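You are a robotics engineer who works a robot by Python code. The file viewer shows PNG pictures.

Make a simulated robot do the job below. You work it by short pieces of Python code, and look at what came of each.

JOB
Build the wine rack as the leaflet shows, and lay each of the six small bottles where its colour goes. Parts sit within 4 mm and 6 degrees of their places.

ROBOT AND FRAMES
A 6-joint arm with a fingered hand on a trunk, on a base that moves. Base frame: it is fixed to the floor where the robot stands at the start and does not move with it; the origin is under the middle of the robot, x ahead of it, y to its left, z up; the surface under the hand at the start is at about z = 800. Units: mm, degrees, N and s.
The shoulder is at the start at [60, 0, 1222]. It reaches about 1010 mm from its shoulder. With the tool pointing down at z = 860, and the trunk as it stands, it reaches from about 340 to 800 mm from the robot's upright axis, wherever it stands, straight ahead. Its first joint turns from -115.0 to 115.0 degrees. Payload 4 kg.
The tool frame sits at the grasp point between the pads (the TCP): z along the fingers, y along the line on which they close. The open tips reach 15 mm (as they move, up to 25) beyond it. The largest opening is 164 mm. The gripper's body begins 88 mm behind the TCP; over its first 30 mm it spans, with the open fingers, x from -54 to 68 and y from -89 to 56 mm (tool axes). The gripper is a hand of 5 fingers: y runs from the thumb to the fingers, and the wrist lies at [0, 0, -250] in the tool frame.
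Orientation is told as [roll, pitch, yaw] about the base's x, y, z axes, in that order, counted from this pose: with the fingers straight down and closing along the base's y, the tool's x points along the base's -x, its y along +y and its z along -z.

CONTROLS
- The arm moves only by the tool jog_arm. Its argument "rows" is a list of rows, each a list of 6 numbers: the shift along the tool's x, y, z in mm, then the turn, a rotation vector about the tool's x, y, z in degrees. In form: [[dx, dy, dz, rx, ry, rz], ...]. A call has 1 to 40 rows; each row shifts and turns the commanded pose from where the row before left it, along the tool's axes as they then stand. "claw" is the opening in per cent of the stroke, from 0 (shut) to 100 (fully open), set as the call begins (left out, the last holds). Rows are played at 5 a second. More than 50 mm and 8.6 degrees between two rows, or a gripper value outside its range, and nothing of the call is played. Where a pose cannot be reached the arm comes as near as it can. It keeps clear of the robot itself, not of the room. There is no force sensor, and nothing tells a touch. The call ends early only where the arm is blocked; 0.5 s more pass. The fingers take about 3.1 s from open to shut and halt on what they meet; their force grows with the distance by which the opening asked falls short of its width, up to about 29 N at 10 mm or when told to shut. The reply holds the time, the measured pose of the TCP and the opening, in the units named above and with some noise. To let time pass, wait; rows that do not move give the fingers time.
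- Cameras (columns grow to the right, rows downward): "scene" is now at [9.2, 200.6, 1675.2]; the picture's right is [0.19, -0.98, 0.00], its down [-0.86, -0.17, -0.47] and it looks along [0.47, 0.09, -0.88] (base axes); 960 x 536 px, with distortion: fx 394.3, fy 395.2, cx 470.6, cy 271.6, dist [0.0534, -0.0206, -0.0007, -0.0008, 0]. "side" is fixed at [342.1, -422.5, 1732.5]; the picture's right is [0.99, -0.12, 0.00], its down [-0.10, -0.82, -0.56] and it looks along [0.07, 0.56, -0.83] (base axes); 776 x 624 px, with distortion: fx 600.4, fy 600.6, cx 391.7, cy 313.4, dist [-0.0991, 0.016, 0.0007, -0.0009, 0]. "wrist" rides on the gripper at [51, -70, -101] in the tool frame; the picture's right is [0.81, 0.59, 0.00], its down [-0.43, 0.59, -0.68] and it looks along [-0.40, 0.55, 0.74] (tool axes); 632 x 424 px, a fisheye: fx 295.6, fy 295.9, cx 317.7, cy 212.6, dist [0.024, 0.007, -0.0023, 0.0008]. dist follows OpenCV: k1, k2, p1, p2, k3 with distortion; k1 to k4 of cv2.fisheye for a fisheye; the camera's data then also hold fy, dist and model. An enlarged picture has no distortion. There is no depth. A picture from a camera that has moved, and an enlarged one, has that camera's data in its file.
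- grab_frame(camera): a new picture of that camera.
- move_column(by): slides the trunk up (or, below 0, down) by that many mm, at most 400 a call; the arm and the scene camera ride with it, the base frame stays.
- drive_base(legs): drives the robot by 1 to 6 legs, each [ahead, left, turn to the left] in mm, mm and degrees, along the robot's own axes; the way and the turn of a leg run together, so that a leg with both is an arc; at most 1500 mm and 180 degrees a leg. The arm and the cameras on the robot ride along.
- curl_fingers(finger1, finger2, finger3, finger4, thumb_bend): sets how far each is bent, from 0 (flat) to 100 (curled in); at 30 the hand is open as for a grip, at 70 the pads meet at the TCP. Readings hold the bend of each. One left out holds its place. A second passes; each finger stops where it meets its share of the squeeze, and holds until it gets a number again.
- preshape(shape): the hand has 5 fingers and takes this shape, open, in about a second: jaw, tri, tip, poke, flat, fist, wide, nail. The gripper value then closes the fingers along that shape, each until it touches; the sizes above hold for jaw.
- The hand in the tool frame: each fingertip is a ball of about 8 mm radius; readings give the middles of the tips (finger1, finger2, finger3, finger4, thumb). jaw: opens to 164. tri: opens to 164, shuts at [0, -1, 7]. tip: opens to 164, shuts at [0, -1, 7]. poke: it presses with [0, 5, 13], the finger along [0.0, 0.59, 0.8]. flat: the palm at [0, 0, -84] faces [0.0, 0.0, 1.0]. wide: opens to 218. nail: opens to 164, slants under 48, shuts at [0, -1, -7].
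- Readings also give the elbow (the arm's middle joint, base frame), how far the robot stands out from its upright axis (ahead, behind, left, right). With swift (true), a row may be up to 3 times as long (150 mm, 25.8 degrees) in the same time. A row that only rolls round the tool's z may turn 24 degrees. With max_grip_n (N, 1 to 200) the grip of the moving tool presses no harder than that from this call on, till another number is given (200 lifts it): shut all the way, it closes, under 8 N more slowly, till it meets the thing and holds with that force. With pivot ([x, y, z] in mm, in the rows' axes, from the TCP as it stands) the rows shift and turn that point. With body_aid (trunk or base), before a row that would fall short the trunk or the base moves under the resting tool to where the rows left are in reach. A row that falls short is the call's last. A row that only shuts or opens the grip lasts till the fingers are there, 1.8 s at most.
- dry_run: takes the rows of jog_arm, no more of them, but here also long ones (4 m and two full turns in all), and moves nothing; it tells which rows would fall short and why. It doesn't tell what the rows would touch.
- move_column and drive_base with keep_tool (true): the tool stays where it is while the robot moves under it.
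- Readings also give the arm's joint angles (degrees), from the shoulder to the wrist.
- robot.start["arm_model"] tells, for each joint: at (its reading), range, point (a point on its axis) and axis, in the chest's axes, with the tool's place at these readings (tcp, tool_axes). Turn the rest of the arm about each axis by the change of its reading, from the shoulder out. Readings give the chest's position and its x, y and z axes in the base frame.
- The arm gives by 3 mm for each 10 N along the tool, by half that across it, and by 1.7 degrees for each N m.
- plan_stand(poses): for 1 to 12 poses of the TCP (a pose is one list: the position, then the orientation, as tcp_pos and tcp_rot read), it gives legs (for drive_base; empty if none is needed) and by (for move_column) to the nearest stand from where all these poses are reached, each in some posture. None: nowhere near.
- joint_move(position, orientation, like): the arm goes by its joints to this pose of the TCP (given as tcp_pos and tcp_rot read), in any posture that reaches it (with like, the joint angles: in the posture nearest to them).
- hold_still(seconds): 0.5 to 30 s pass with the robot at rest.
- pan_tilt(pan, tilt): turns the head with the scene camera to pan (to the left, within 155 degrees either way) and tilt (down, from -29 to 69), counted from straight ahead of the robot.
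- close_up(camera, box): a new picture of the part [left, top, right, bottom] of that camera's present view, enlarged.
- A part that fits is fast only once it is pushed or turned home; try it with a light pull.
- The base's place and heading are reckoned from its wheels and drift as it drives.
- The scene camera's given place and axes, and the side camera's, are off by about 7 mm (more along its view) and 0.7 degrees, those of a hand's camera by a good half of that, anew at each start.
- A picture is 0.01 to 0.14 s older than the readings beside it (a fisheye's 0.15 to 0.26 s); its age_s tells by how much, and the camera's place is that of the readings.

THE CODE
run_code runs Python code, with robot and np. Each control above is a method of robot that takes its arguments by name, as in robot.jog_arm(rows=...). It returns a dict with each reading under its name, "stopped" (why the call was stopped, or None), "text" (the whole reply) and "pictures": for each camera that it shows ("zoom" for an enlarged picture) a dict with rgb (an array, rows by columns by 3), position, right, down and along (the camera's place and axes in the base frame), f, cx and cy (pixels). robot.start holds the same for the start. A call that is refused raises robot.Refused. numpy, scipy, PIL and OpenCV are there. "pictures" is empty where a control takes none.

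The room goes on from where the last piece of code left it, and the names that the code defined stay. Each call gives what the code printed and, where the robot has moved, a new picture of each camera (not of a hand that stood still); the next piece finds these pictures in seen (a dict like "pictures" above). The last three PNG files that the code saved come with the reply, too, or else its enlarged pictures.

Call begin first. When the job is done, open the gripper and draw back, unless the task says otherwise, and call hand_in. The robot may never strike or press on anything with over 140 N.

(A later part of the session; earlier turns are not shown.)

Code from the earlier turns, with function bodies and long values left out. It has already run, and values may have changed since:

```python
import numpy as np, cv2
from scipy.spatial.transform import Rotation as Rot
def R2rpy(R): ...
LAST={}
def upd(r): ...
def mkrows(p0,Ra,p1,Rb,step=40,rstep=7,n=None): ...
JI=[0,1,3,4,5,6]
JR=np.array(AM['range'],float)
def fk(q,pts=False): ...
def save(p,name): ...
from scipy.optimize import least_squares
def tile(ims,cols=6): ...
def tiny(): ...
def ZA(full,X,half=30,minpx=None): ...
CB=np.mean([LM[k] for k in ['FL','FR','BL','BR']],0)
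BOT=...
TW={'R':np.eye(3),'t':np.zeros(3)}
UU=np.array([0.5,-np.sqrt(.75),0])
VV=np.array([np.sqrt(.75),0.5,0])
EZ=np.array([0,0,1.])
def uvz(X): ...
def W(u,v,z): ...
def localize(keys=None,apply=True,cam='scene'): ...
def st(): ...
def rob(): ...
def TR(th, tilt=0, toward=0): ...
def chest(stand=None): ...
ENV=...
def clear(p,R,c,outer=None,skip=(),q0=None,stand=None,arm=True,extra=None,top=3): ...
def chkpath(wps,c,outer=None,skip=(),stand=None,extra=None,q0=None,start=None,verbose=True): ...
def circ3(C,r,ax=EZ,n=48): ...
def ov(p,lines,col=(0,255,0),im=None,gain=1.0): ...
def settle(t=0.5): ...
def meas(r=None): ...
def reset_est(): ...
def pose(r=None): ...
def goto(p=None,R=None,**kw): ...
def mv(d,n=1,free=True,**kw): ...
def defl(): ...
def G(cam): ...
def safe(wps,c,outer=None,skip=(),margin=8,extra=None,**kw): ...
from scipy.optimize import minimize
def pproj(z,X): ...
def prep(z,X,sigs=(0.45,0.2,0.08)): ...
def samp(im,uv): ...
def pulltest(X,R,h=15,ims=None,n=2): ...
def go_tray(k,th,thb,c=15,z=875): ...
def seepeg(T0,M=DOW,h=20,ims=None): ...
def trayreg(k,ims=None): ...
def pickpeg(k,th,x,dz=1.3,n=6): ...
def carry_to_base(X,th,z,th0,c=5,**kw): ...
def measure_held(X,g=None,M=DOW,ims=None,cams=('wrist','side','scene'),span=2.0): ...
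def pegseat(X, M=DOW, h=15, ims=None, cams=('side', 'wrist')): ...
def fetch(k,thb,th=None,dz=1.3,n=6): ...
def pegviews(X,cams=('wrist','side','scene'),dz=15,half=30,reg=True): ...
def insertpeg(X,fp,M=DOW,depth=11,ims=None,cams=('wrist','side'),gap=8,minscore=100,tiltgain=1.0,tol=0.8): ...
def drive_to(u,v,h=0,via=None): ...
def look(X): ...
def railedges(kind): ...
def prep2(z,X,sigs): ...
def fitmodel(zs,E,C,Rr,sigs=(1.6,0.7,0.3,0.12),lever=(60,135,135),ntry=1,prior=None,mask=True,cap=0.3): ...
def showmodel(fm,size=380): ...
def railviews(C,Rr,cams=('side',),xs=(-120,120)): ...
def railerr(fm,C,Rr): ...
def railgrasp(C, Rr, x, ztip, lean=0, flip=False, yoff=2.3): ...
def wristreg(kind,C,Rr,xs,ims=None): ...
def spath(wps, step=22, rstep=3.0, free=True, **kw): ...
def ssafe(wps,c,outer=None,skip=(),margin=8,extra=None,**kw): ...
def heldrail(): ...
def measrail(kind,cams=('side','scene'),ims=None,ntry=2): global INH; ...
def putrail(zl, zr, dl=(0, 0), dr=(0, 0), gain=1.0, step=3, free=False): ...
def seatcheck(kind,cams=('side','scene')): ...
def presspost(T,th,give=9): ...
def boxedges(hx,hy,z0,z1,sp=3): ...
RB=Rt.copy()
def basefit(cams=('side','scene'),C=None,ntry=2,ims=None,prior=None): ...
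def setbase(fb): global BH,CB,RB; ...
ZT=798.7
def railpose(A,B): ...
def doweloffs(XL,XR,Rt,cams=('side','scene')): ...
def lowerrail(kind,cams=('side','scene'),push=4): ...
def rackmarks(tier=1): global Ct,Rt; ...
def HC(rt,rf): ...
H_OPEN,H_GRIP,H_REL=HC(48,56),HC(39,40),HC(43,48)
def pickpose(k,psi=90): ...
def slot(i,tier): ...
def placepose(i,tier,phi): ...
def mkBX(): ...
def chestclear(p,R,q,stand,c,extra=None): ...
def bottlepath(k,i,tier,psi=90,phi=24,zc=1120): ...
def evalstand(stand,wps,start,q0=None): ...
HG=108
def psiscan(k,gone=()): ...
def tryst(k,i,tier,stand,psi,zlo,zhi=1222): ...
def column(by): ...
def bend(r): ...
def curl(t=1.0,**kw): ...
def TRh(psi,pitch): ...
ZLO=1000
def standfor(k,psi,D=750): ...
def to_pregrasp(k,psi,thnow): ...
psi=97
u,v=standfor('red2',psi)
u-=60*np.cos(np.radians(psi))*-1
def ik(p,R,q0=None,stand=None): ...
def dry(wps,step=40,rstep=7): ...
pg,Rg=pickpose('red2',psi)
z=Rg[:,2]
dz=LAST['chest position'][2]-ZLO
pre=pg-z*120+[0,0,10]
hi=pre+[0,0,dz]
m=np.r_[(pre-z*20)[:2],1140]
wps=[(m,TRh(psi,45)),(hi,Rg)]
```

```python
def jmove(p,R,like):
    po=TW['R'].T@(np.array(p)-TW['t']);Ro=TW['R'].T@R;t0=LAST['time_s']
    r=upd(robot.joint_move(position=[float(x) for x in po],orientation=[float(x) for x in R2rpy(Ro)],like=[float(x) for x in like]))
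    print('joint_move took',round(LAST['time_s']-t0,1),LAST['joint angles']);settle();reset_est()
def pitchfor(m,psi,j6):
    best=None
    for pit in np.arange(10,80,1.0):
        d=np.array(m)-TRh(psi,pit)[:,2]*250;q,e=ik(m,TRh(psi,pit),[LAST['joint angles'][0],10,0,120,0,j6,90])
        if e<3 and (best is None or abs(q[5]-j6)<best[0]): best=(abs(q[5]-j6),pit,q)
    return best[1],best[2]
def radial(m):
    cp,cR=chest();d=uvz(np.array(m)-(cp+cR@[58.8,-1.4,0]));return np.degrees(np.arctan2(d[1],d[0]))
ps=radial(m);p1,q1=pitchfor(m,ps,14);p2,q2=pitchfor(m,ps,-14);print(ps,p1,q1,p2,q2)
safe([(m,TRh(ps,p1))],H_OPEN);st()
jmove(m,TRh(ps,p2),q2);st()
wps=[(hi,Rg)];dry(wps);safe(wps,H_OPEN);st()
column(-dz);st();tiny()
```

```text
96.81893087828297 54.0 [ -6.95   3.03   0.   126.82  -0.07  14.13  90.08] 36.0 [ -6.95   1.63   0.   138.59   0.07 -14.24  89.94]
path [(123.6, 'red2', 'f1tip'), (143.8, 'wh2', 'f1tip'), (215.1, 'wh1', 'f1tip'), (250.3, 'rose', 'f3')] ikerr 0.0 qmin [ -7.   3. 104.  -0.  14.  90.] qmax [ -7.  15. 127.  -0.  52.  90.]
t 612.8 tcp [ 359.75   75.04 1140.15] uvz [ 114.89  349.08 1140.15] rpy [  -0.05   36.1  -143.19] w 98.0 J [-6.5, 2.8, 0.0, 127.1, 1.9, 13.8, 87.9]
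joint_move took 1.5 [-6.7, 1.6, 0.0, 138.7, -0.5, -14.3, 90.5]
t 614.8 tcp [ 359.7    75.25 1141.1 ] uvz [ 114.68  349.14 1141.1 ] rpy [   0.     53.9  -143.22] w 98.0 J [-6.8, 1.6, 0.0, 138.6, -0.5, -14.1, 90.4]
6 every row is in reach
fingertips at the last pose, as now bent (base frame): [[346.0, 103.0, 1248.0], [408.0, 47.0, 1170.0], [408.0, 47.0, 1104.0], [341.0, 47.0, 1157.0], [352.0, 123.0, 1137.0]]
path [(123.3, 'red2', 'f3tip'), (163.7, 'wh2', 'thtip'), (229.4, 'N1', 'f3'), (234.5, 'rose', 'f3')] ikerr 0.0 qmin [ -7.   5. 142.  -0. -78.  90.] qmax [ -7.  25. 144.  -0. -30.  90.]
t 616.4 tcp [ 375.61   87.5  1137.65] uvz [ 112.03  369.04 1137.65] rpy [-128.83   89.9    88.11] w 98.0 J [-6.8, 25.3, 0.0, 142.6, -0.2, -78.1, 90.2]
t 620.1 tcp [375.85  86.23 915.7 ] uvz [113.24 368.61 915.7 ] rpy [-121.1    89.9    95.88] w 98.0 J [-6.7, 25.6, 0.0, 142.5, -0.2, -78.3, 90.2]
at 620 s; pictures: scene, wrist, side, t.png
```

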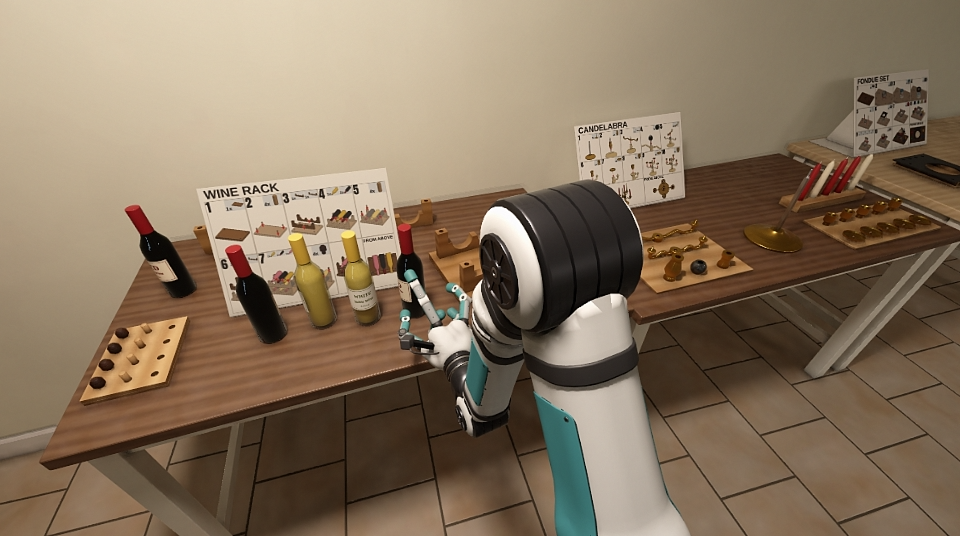

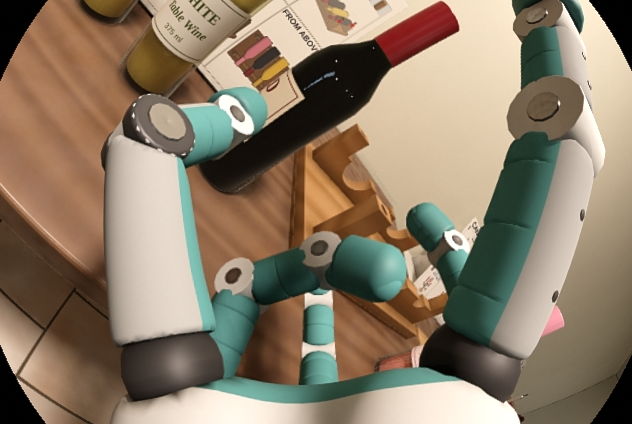

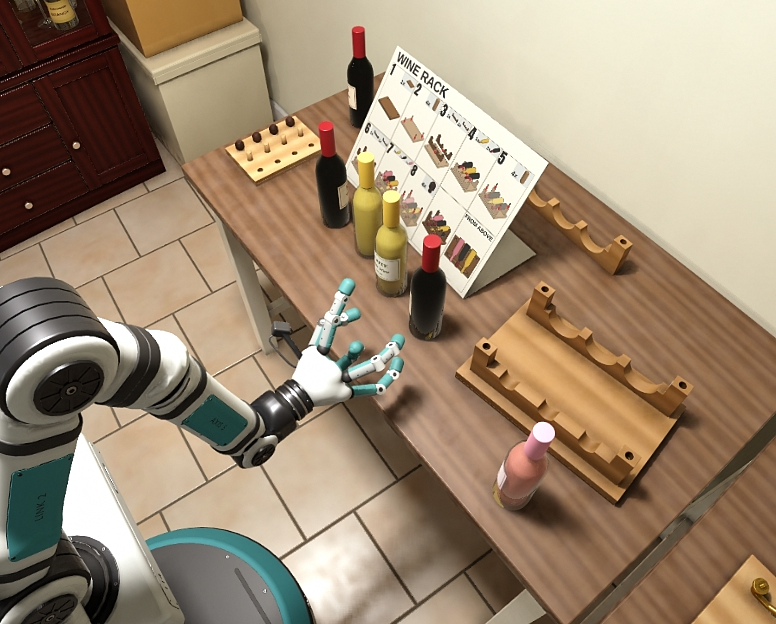

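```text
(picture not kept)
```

```python
lib12=r'''
LB=240.6
def botpts(z,A,ax):
    o=z['position'];v=A+ax*120-o;t=v@ax;v=v-t*ax;D=np.linalg.norm(v);v/=D;s=np.cross(ax,v);P=[];T=[];Wt=[]
    sc_=120-t  # camera's place along the axis
    for r,s0,s1,n,wt in[(30,8,132,50,1.0),(13.75,182,LB-2,24,1.5)]:
        ph=np.arcsin(r/D)
        for sg in(1,-1):
            e=sg*s*np.cos(ph)-v*np.sin(ph);P.append(A+ax*np.linspace(s0,s1,n)[:,None]+r*e);T.append(np.tile(ax,(n,1)));Wt+=[wt]*n
    a=np.linspace(0.15,np.pi-0.15,20)[:,None];near=s*np.cos(a)-v*np.sin(a);far=s*np.cos(a)+v*np.sin(a)
    arcs=[(near,LB,13.5,1.5),(near,179.3,13.75,1.0)]
    if sc_>LB: arcs.append((far,LB,13.5,1.5))
    if sc_>0: arcs.append((near,1.0,28.5,0.7))
    else: arcs.append((far,1.0,28.5,0.7))
    for e,ss,r,wt in arcs: P.append(A+ax*ss+r*e);T.append(np.cross(ax,e));Wt+=[wt]*len(e)
    return np.vstack(P),np.vstack(T),np.array(Wt)
def fitbottle(zs,A0,ax0,fixax=False,sigs=(2.0,0.9,0.4,0.2),ntry=3,prior=(6,6,6,6,6)):
    prs=[]
    for z in zs:
        g,_=prep(z,z.get('at',A0+ax0*120),sigs);f=z['rgb'].astype(np.float32)
        fing=((f[...,1]>f[...,0]*1.25)&(f[...,2]>f[...,0]*1.1)&(f[...,1]>25)).astype(np.uint8);k=max(3,int(2.0*z['f']/np.linalg.norm(z.get('at',A0)-z['position'])))|1
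        prs.append((g,1-cv2.dilate(fing,np.ones((k,k),np.uint8)).astype(np.float32)))
    e1=np.cross(ax0,[0.3,0.2,1.]);e1/=np.linalg.norm(e1);e2=np.cross(ax0,e1);prior=np.array(prior,float)
    def un(x):
        ax=ax0+(0 if fixax else (e1*x[3]+e2*x[4])/120);ax=ax/np.linalg.norm(ax);return A0+ax0*120+x[:3]-ax*120,ax
    def f(x,lev,det=False):
        A,ax=un(x);S=[]
        for z,pr in zip(zs,prs):
            P,T,Wt=botpts(z,A,ax);ok=(P-z['position'])@z['along']>20;P,T,Wt=P[ok],T[ok],Wt[ok]
            a=pproj(z,P);t=pproj(z,P+T)-a;t/=np.linalg.norm(t,axis=1)[:,None]+1e-9
            gx,gy=pr[0][lev];g=np.linalg.norm(samp(gx,a)*t[:,1:]-samp(gy,a)*t[:,:1],axis=1);S.append((np.tanh(g/0.4)*samp(pr[1],a)*Wt).sum())
        if det: return [(z['cam'],int(s)) for z,s in zip(zs,S)]
        return -sum(S)+((x/prior)**2).sum()
    rng=np.random.default_rng(0);best=[]
    for k in range(ntry):
        x=rng.normal(0,2.5,5)*(k>0)
        for lev in range(len(sigs)):
            for rep in range(2 if lev==0 else 1): x=minimize(f,x,args=(lev,),method='Nelder-Mead',options=dict(initial_simplex=np.vstack([x,x+np.eye(5)*sigs[lev]*1.3]),xatol=0.03,fatol=0.05,maxfev=300)).x
        best.append((f(x,len(sigs)-1),tuple(x)))
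    x=np.array(min(best)[1]);A,ax=un(x)
    return dict(A=A,ax=ax,score=f(x,len(sigs)-1,True),alt=[round(-b[0]) for b in best],zs=zs)
def botviews(A,ax,cams,ss=(65,195),half=68):
    zs=[]
    for cam in cams:
        f=G(cam)
        for s in ss:
            z=ZA(f,A+ax*s,half,minpx=8)
            if z is not None: z['at']=A+ax*s;zs.append(z)
    return zs
def showbottle(fb,size=330):
    out=[]
    for z in fb['zs']:
        im=np.clip(z['rgb']*1.3,0,255).astype(np.uint8);P=botpts(z,fb['A'],fb['ax'])[0];P=P[(P-z['position'])@z['along']>20]
        for u in pproj(z,P):
            if abs(u).max()<2000: cv2.circle(im,(int(round(u[0]*16)),int(round(u[1]*16))),28,(0,255,0),-1,cv2.LINE_AA,4)
        H,Wd=im.shape[:2];s=min(H,Wd);out.append(cv2.resize(im[(H-s)//2:(H+s)//2,(Wd-s)//2:(Wd+s)//2],(size,size),interpolation=cv2.INTER_AREA))
    return np.hstack(out)
'''
open('lib12.py','w').write(lib12); exec(lib12)
k='red2';A0=np.r_[BOT[k],ZT]
fb=fitbottle(botviews(A0,EZ,('side','scene')),A0,EZ);print(uvz(fb['A']-A0),np.degrees(uvz(fb['ax'])[:2]),fb['score'],fb['alt']);a=showbottle(fb)
safe([(pg-z*90,Rg),(pg-z*75,Rg),(pg-z*60,Rg)],H_OPEN,step=12);settle()
fb=fitbottle(botviews(A0,EZ,('wrist',)),A0,EZ,fixax=True);print('wrist',Rg.T@(fb['A']-A0),fb['score'],fb['alt'])
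save(tile([a,showbottle(fb)],1),'z1.png')
```

```text
[-0.24  1.4   0.33] [ 0.03 -0.12] [('side', 107), ('side', 176), ('scene', 57), ('scene', 145)] [487, 487, 487]
path [(36.0, 'red2', 'thtip'), (53.0, 'table', 'palm'), (66.3, 'wh2', 'thtip'), (71.1, 'base', 'f3')] ikerr 0.0 qmin [ -7.  28. 132.  -0. -78.  90.] qmax [ -7.  31. 140.  -0. -74.  90.]
wrist [1.61 1.67 3.86] [('wrist', 39), ('wrist', 127)] [163, 167, 163]
at 622 s; pictures: scene, wrist, side, z1.png
```

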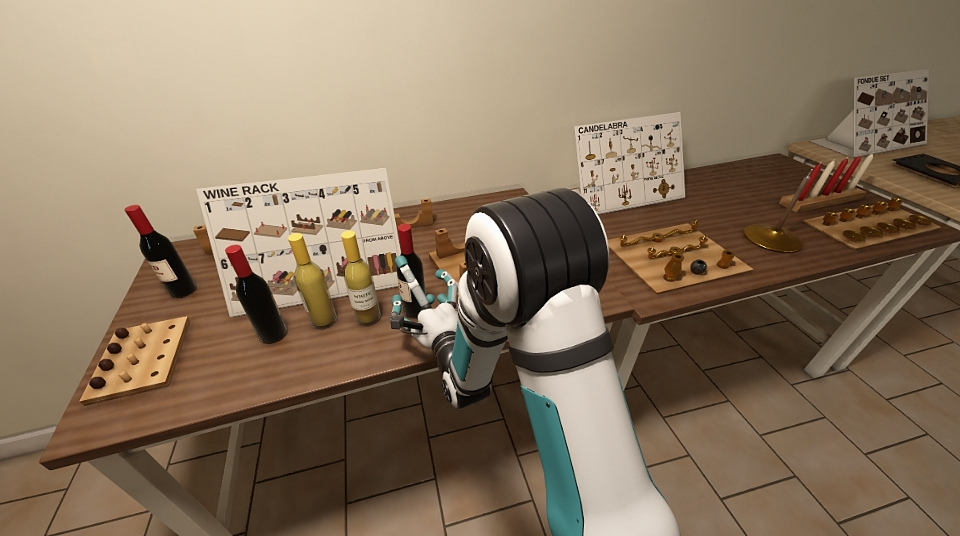

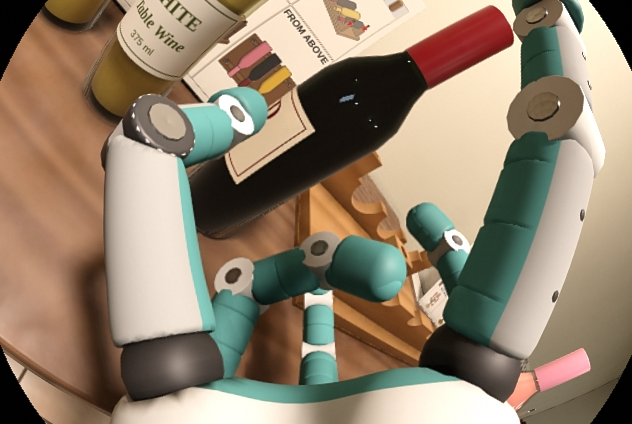

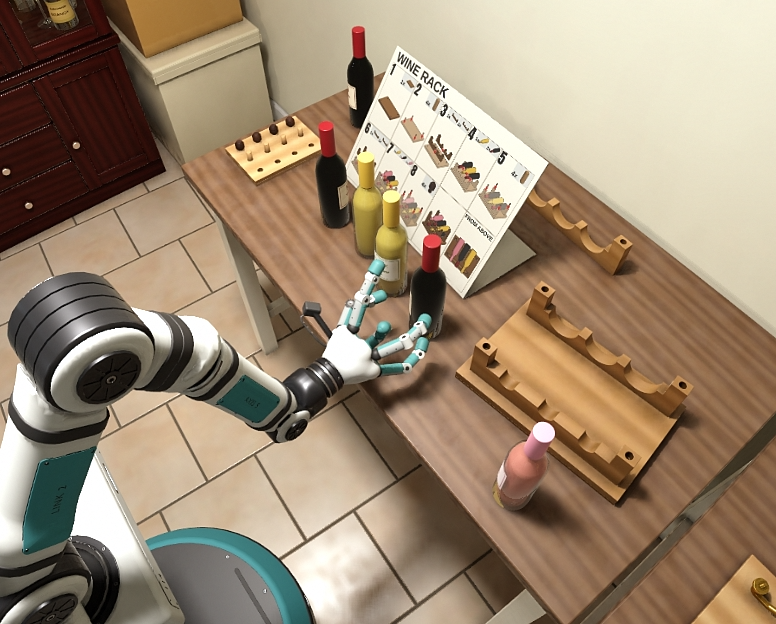

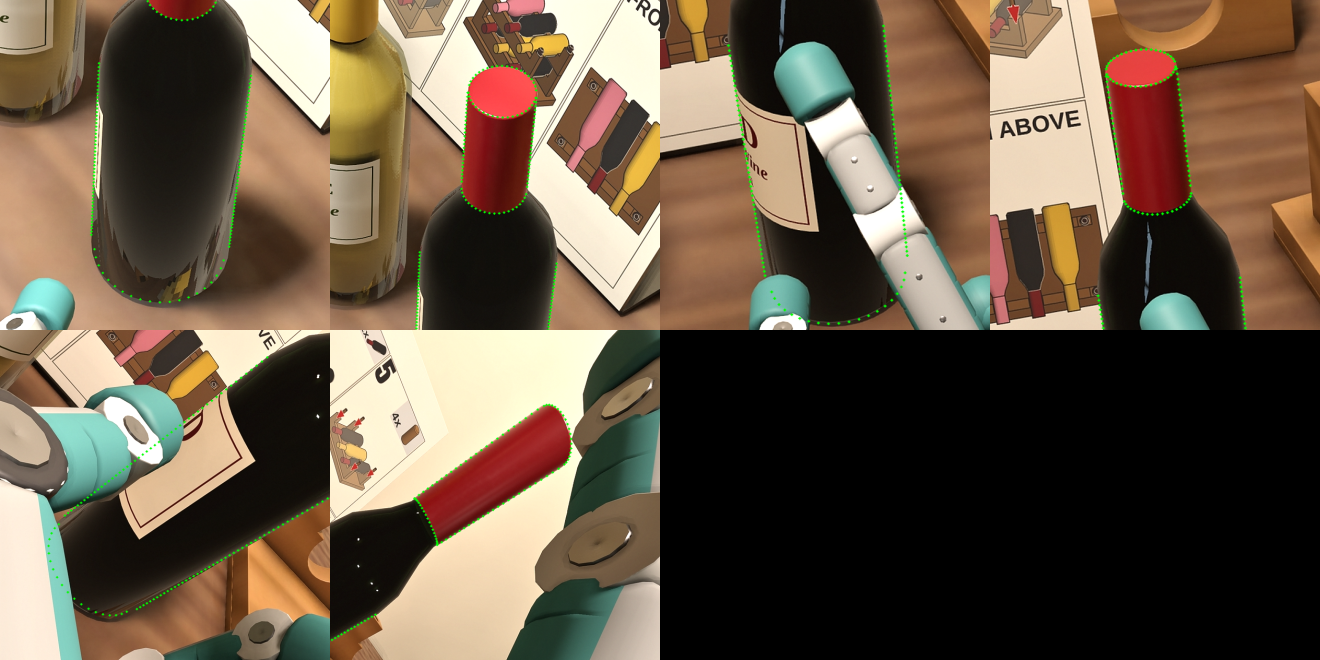

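```python
off=Rg@[1.2,0.9,2]
goto(pg+off-z*22,Rg,step=8);settle()
fb=fitbottle(botviews(A0,EZ,('wrist',),ss=(100,195)),A0+off,EZ,fixax=True,prior=(1.5,1.5,1.5,6,6));off=fb['A']-A0;print('wrist',Rg.T@off,fb['score'],fb['alt'])
goto(pg+off-z*2,Rg,step=4);settle()
fb=fitbottle(botviews(A0,EZ,('wrist',),ss=(100,195)),A0+off,EZ,fixax=True,prior=(1.5,1.5,1.5,6,6));p,R=pose();print('bottle in tool',R.T@(fb['A']+HG*EZ-p),fb['score'],fb['alt'])
a=showbottle(fb,420);sd=G('side');b=ZA(sd,p,70)
tips=np.array(LAST['fingertips'])@R.T+p-off
b=ov(b,[circ3(t,9,t-b['position']) for t in tips]);save(tile([a,cv2.resize(b,(519,420))],2),'z1.png')
```

```text
wrist [1.64 1.   1.78] [('wrist', 72), ('wrist', 85)] [157, 155, 155]
bottle in tool [-0.5  -2.45  9.82] [('wrist', 42), ('wrist', 84)] [126, 126, 126]
at 626 s; pictures: scene, wrist, side, z1.png
```

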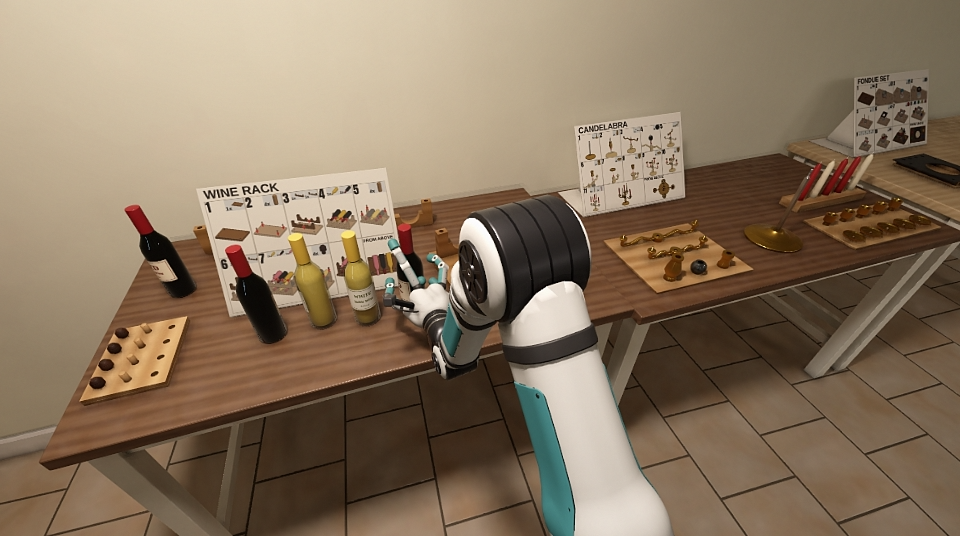

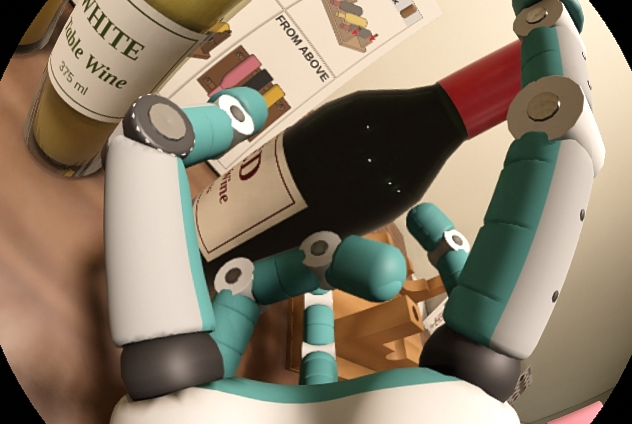

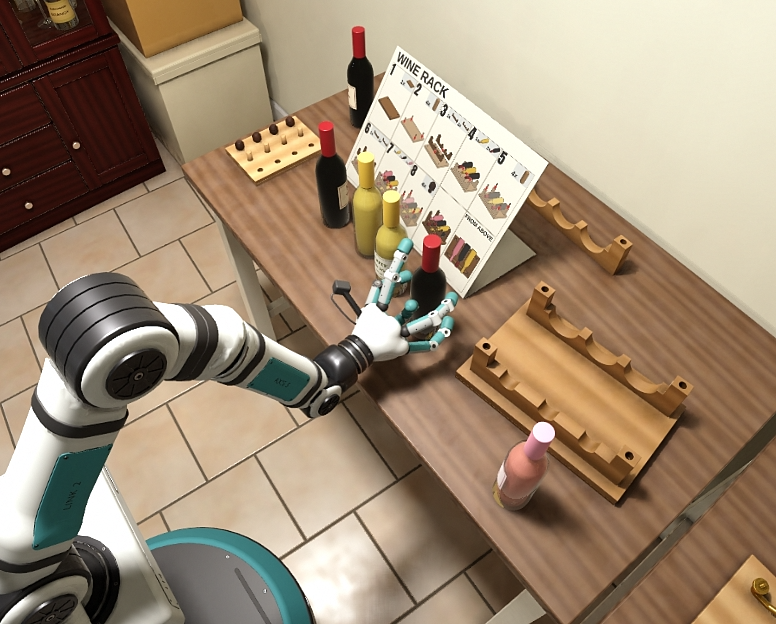

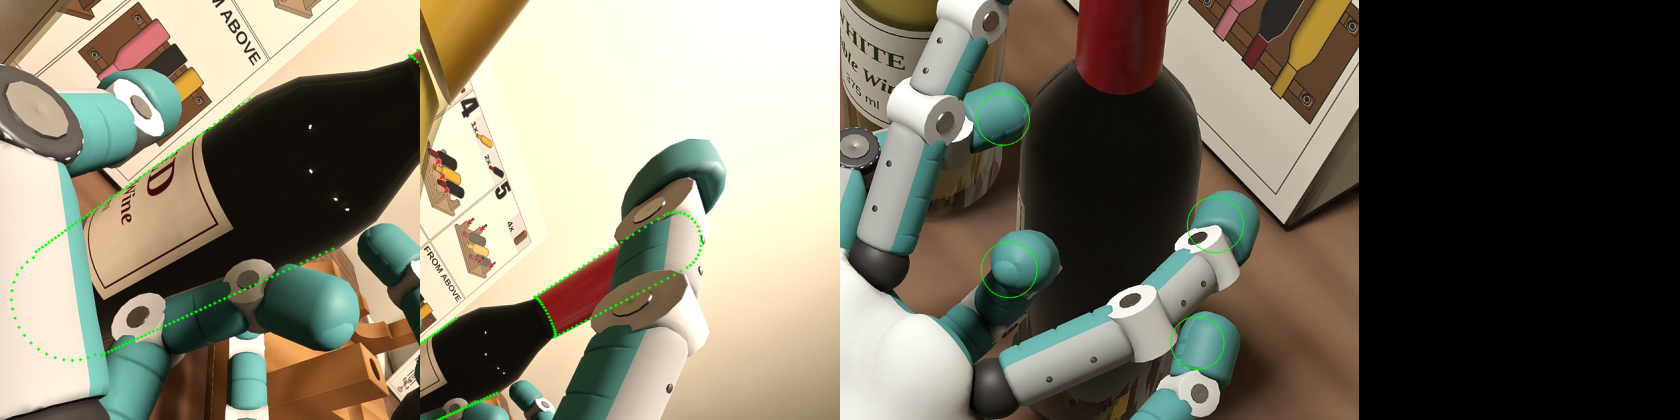

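```python
mv(z*2.6,2);settle();curl(1.0,finger2=63,finger3=63,thumb_bend=63);print(LAST['grip_width'],defl())
fb=fitbottle(botviews(A0,EZ,('side','scene')),A0,EZ);print('standing',uvz(fb['A']-A0),np.degrees(uvz(fb['ax'])[:2]),fb['score'])
mv([0,0,12],6,free=False);settle();print(defl(),np.degrees(uvz(Rot.from_matrix(meas()[1]@pose()[1].T).as_rotvec())))
for i in range(2):
    fb=fitbottle(botviews(A0+10*EZ,EZ,('side','scene')),A0+10*EZ,EZ);print('lifted',uvz(fb['A']-A0),np.degrees(uvz(fb['ax'])[:2]),fb['score'],LAST['fingertips'])
    if i==0: settle(4)
save(showbottle(fb),'z1.png')
```

```text
bend [4.0, 47.0, 48.0, 100.0, 63.0] tips [[110.0, -35.9, -10.0], [27.2, 46.9, 11.9], [-27.2, 45.1, 11.4], [20.2, 5.7, -46.4], [-0.5, -22.5, 7.4]]
98.0 [-1.34 -0.29  0.86]
standing [ 13.5  -18.36   9.26] [-3.71  7.16] [('side', 17), ('side', 48), ('scene', 20), ('scene', 36)]
[-0.39 -0.83  0.46] [-0.23 -0.23 -0.01]
lifted [ 6.77 -3.37 12.52] [-2.44 -1.82] [('side', 19), ('side', 35), ('scene', 10), ('scene', 60)] [[110.0, -35.9, -10.0], [27.3, 47.4, 12.3], [-27.3, 45.7, 11.9], [20.2, 5.7, -46.4], [0.0, -22.1, 5.7]]
lifted [ 6.45 -6.99 12.18] [-2.04  4.06] [('side', 17), ('side', 41), ('scene', 12), ('scene', 53)] [[110.0, -35.9, -10.0], [27.3, 47.4, 12.3], [-27.3, 45.7, 11.9], [20.2, 5.7, -46.4], [0.0, -22.1, 5.7]]
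at 636 s; pictures: scene, wrist, side, z1.png
```

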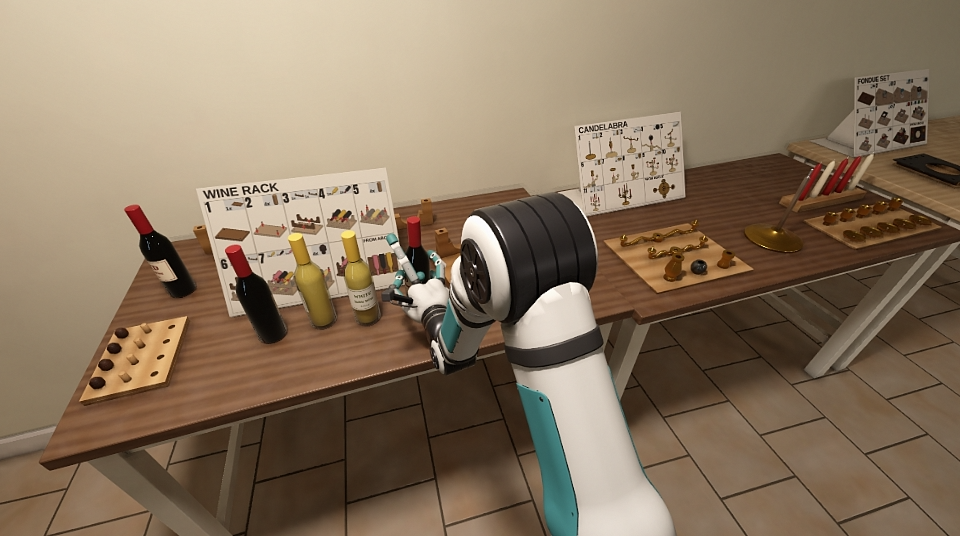

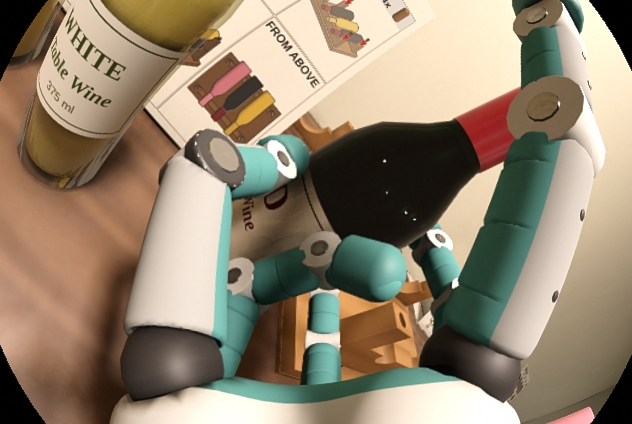

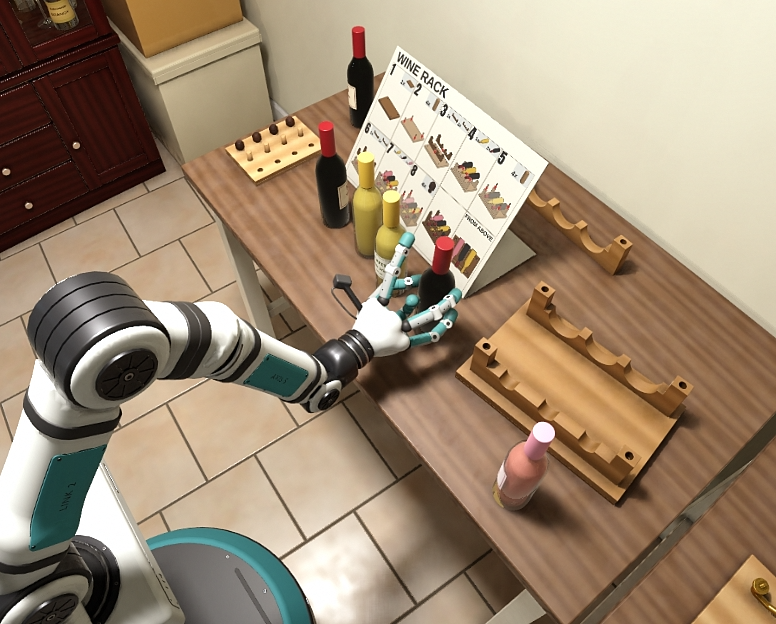

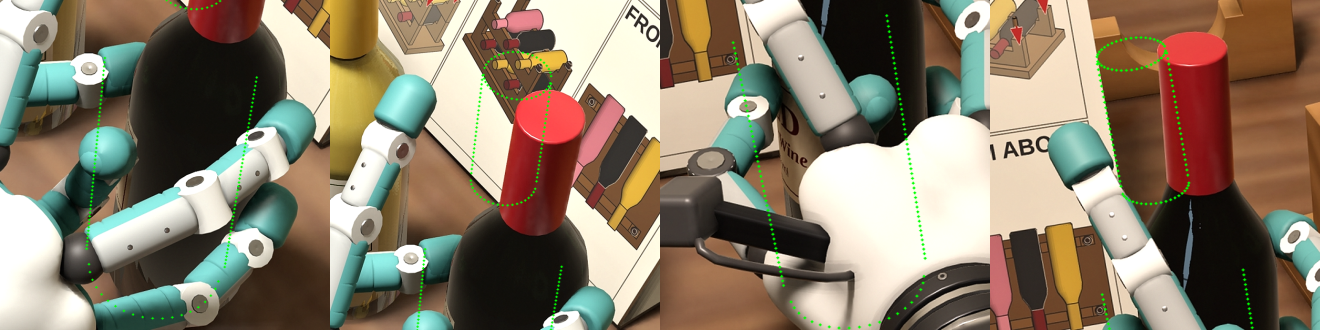

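```python
def inhand(fb):
    p,R=pose();a=R.T@fb['ax'];A=R.T@(fb['A']-p);c=A+a*(-A[0]/a[0]);print('in hand: grip at',round(-A[0]/a[0],1),'axis y,z',c[1:],'lean y,z',np.degrees(a[1:]),fb['score'],fb['alt']);return A,a
g=A0+Rg@[11,17,0]
fb=fitbottle(botviews(g,EZ,('side','scene')),g,EZ,ntry=5,prior=(10,)*5);print('lifted',uvz(fb['A']-A0),np.degrees(uvz(fb['ax'])[:2]));inhand(fb)
fw=fitbottle(botviews(fb['A'],fb['ax'],('wrist',),ss=(100,195)),fb['A'],fb['ax']);inhand(fw)
save(np.hstack([showbottle(fb,280),showbottle(fw,280)]),'z1.png');print(LAST['text'])
```

```text
lifted [11.02  6.13 11.22] [2.48 0.16]
in hand: grip at 110.7 axis y,z [12.4   8.67] lean y,z [ 2.45 -0.15] [('side', 34), ('side', 135), ('scene', 38), ('scene', 134)] [227, 343, 343, 343, 222]
in hand: grip at 107.4 axis y,z [21.38 10.53] lean y,z [0.16 2.06] [('wrist', 12), ('wrist', 91)] [99, 57, 101]
time_s: 635.8
tcp_pos: [474.0, 152.6, 920.9]
tcp_rot: [31.8, 89.7, -111.6]
grip_width: 98.1
shape: fingers
bend: [4.0, 46.0, 47.0, 100.0, 63.0]
fingertips: [[110.0, -35.9, -10.0], [27.3, 47.4, 12.3], [-27.3, 45.7, 11.9], [20.2, 5.7, -46.4], [0.0, -22.1, 5.7]]
joint angles: [-6.7, 33.8, 0.0, 121.8, -0.4, -65.4, 90.1]
elbow: [107.8, -118.4, 1275.7]
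trunk travel left (down, up): [-529.0, 461.0]
robot x, y, heading: [-129.2, -283.8, 29.6]
stands out: [767.0, 340.0, 313.0, 313.0]
chest position: [-125.2, -281.0, 1001.6]
chest axes: [[0.8695, 0.494, -0.0022], [-0.494, 0.8695, -0.0011], [0.0014, 0.0021, 1.0]]
head pan, tilt: [-17.8, 38.9]
at 636 s; pictures: z1.png
```

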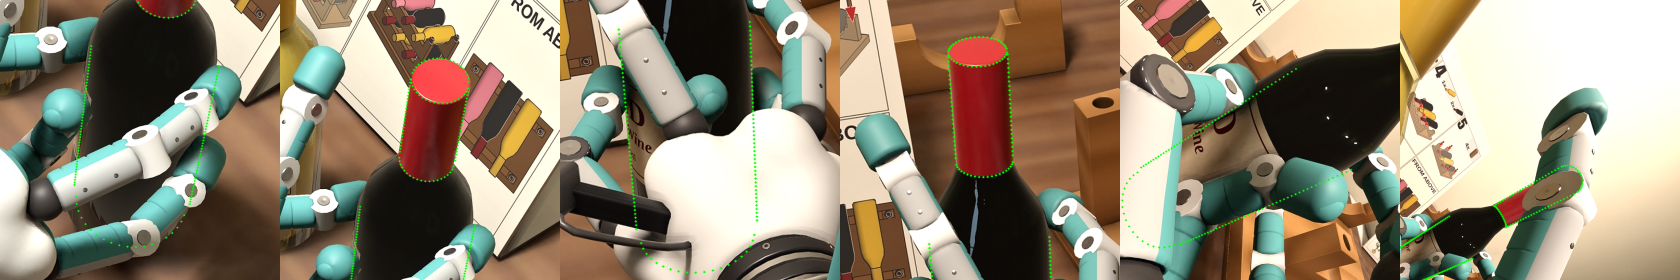

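```python
BIN=inhand(fb);ENV.pop('red2')
def heldsph(BIN): return np.array([list(BIN[0]+BIN[1]*x)+[r] for x,r in[(26,31),(55,30.5),(82,30.5),(110,30.5),(135,29),(160,22),(185,15),(205,15),(226,15)]],float)
def HCnow():
    return {k:(np.hypot(t[0],t[1])-8)/0.82 if t[2]>-30 else -75 for k,t in zip(['f1','f2','f3','f4','th'],LAST['fingertips'])}
def heldb():
    p,R=pose();return p+R@BIN[0],R@BIN[1]
def measb(cams=('side','scene'),ims=None,ntry=3):
    global BIN
    A,ax=heldb();fb=fitbottle(botviews(A,ax,cams),A,ax,ntry=ntry);BIN=inhand(fb)
    if ims is not None: ims.append(showbottle(fb,280))
    return fb
def tipover(m,pitch_end=75):
    ps=radial(m);p1,q1=pitchfor(m,ps,-12);p2,q2=pitchfor(m,ps,12);print(ps,p1,p2)
    ssafe([(m,TRh(ps,p1))],HCnow(),extra=heldsph(BIN),step=15,rstep=3)
    w_,e,q=chkpath([(m,TRh(ps,p2))],HCnow(),extra=heldsph(BIN))
    if w_[0][0]<15: raise RuntimeError('tight')
    jmove(m,TRh(ps,p2),q2)
    ssafe([(m,TRh(ps,pitch_end))],HCnow(),extra=heldsph(BIN),step=15,rstep=3);settle()
p,R=pose();m=p-z*65+[0,0,35]
ssafe([(p+[0,0,20],R),(m,R)],HCnow(),extra=heldsph(BIN),step=10)
tipover(m,72);st();ims=[];fb=measb(ims=ims);print(LAST['fingertips']);settle(3);fb=measb();save(tile(ims,1),'z1.png')
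```

```text
in hand: grip at 110.7 axis y,z [12.4   8.67] lean y,z [ 2.45 -0.15] [('side', 34), ('side', 135), ('scene', 38), ('scene', 134)] [227, 343, 343, 343, 222]
path [(26.2, 'table', 'held'), (42.7, 'wh2', 'th'), (55.3, 'N1', 'f3'), (70.5, 'base', 'held')] ikerr 0.0 qmin [ -7.  23. 122.  -1. -67.  90.] qmax [ -7.  31. 134.  -1. -63.  90.]
96.76566242085237 32.0 48.0
path [(41.1, 'table', 'held'), (67.5, 'wh2', 'f1tip'), (83.5, 'base', 'held'), (84.8, 'N1', 'f3tip')] ikerr 0.0 qmin [ -7.   9. 126.  -1. -53.  90.] qmax [ -7.  17. 134.   0. -13.  90.]
path [(55.4, 'table', 'held'), (58.6, 'wh2', 'f1tip'), (95.4, 'N1', 'held'), (110.4, 'base', 'held')] ikerr 0.0 qmin [ -7.   8. 116.  -1.   0.  90.] qmax [ -7.  10. 121.  -0.  13.  91.]
joint_move took 1.2 [-6.7, 9.4, 0.0, 115.9, 1.1, 12.5, 88.9]
path [(56.5, 'wh2', 'f1tip'), (71.9, 'table', 'held'), (87.0, 'N1', 'f2tip'), (119.6, 'leaflet', 'held')] ikerr 0.0 qmin [-7. 12. 94. -0. 25. 89.] qmax [ -7.  20. 109.   0.  48.  90.]
t 647.7 tcp [421.83 121.11 955.12] uvz [106.03 425.88 955.12] rpy [   0.2    17.8  -143.38] w 98.1 J [-7.0, 19.3, 0.0, 94.6, -0.6, 48.3, 90.8]
in hand: grip at 110.2 axis y,z [12.23  7.69] lean y,z [3.16 0.35] [('side', 57), ('side', 103), ('scene', 65), ('scene', 31)] [258, 258, 246]
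[[110.0, -35.9, -10.0], [27.3, 47.4, 12.3], [-27.3, 45.7, 11.9], [20.2, 5.7, -46.4], [0.1, -20.5, 6.3]]
in hand: grip at 110.2 axis y,z [12.24  7.63] lean y,z [3.18 0.38] [('side', 58), ('side', 104), ('scene', 63), ('scene', 29)] [256, 257, 255]
at 651 s; pictures: scene, wrist, side, z1.png
```

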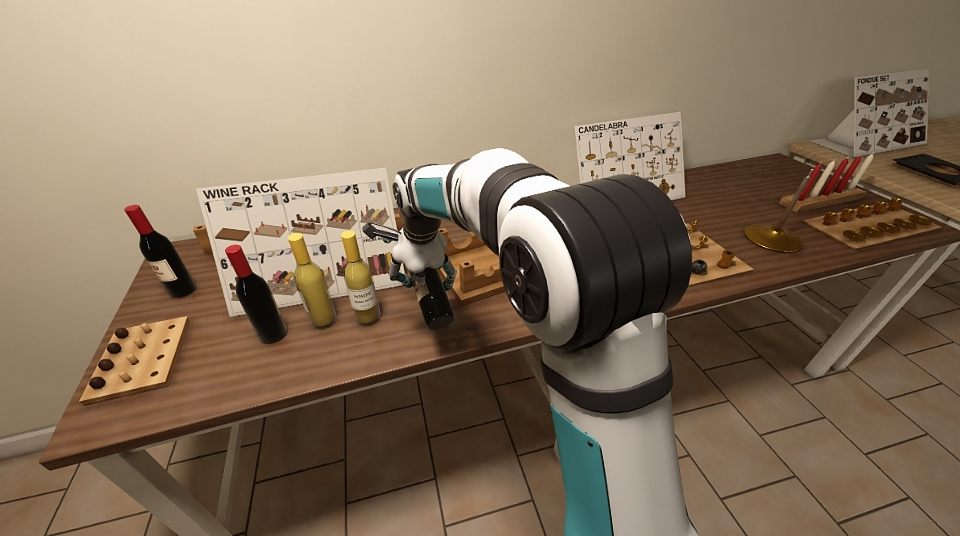

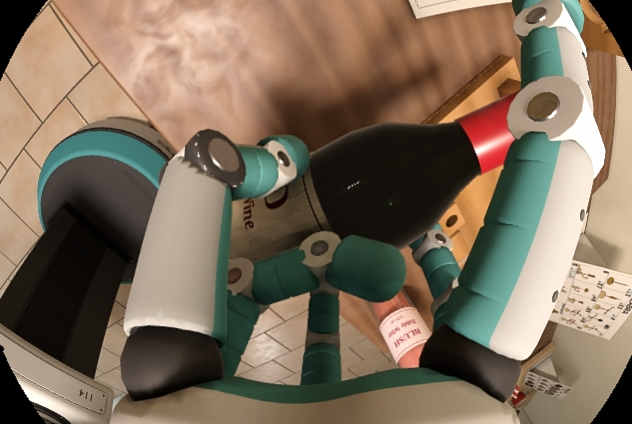

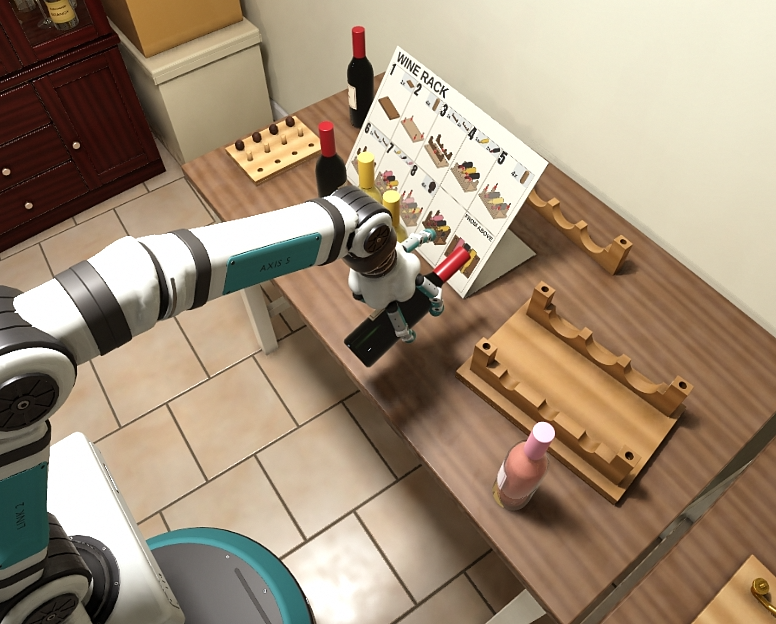

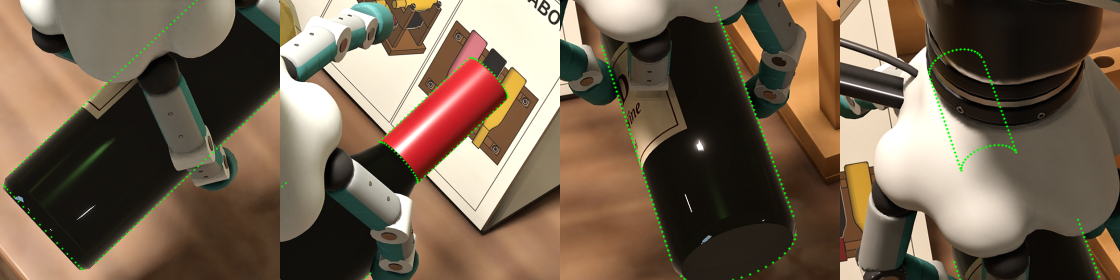

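```python
PST=(200,20)
def placeR(i,tier,phi,dz=0,dv=0):
    A,ax=slot(i,tier);A=A+[0,0,dz]+RB[:,1]*dv;zw=Rot.from_rotvec(ax*np.radians(phi)).as_matrix()@-EZ
    a=BIN[1];zt=np.array([0,0,1.]);zt=zt-(zt@a)*a;zt/=np.linalg.norm(zt)
    R=np.array([ax,np.cross(zw,ax),zw]).T@np.array([a,np.cross(zt,a),zt]);return A-R@BIN[0],R
def to_rack(i,tier,phi,psi,hover=45,pst=None):
    pst=pst or PST
    column(1222-LAST['chest position'][2]);(u0,v0),h=rob();p,R=pose()
    m=W(u0+60,v0+540,1150);th=psi+90
    ssafe([(m,TR(th)),(m,TR((th+369)/2)),(m,TR(369))],HCnow(),extra=heldsph(BIN),step=25,rstep=6)
    du,dv=pst[0]-u0,pst[1]-v0
    d=min(clear(m+W(du,dv,0)*t,TR(369),HCnow(),arm=False,extra=heldsph(BIN),top=1)[0][0] for t in np.linspace(0,1,10));print('drive clearance',d)
    if d[0]<25: raise RuntimeError('drive')
    drive_to(*pst);look(CB+[0,0,60]);localize()
    pp,Rp=placeR(i,tier,phi,hover)
    ssafe([(np.r_[pp[:2],1110],Rp),(pp,Rp)],HCnow(),extra=heldsph(BIN),step=18,rstep=4,margin=4);settle();st()
def slotdiff(fb,i,tier):
    A,ax=slot(i,tier);e=[RB.T@(fb['A']+fb['ax']*s-(A+ax*s)) for s in(45,205)];print('vs slot: at back rail',e[0],'at front rail',e[1]);return e
for phi in(12,18,24): print(phi,clear(*placeR(1,1,phi),HCnow(),arm=False)[0])
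to_rack(1,1,18,psi);ims=[];fb=measb(ims=ims);slotdiff(fb,1,1);save(tile(ims,1),'z1.png')
```

```text
12 [(-11.6, 'N1', 'f1tip'), (10.2, 'B1', 'f3'), (28.2, 'base', 'f3tip')]
18 [(-10.4, 'N1', 'f1tip'), (8.3, 'B1', 'f3'), (24.9, 'base', 'f3tip')]
24 [(-8.3, 'N1', 'f1tip'), (7.6, 'B1', 'f3'), (21.7, 'base', 'f3tip')]
path [(124.5, 'rose', 'held'), (170.9, 'wh2', 'held'), (234.0, 'leaflet', 'held'), (237.5, 'N1', 'held')] ikerr 0.0 qmin [  -6.   11.   96.   -0.   50. -106.] qmax [  7.  18. 107.   1.  62.  89.]
drive clearance (114.9, 'leaflet', 'held')
robot (array([200.53,  24.7 ]), np.float64(-0.2191223412820733)) None
localize ['B2R', 'FL', 'BL', 'BR'] shift [-1.87  1.79] rot 0.138 res [0.26 0.43 0.16 0.42]
path [(12.5, 'B1', 'held'), (27.6, 'N1', 'held'), (57.5, 'base', 'held'), (68.2, 'rose', 'held')] ikerr 0.0 qmin [   9.   13.   93.  -29.   36. -108.] qmax [ 16.  44. 106.  -2.  61. -95.]
t 676.8 tcp [768.51 -61.06 919.28] uvz [437.13 635.02 919.28] rpy [-18.02   1.35  41.96] w 98.5 J [16.4, 44.1, 0.0, 96.3, -28.9, 35.4, -95.6]
in hand: grip at 112.1 axis y,z [15.91 11.32] lean y,z [ 2.96 -3.25] [('side', 35), ('side', 138), ('scene', 24), ('scene', 10)] [181, 174, 206]
vs slot: at back rail [-1.21  1.65 35.2 ] at front rail [-3.41  1.97 45.02]
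at 677 s; pictures: scene, wrist, side, z1.png
```

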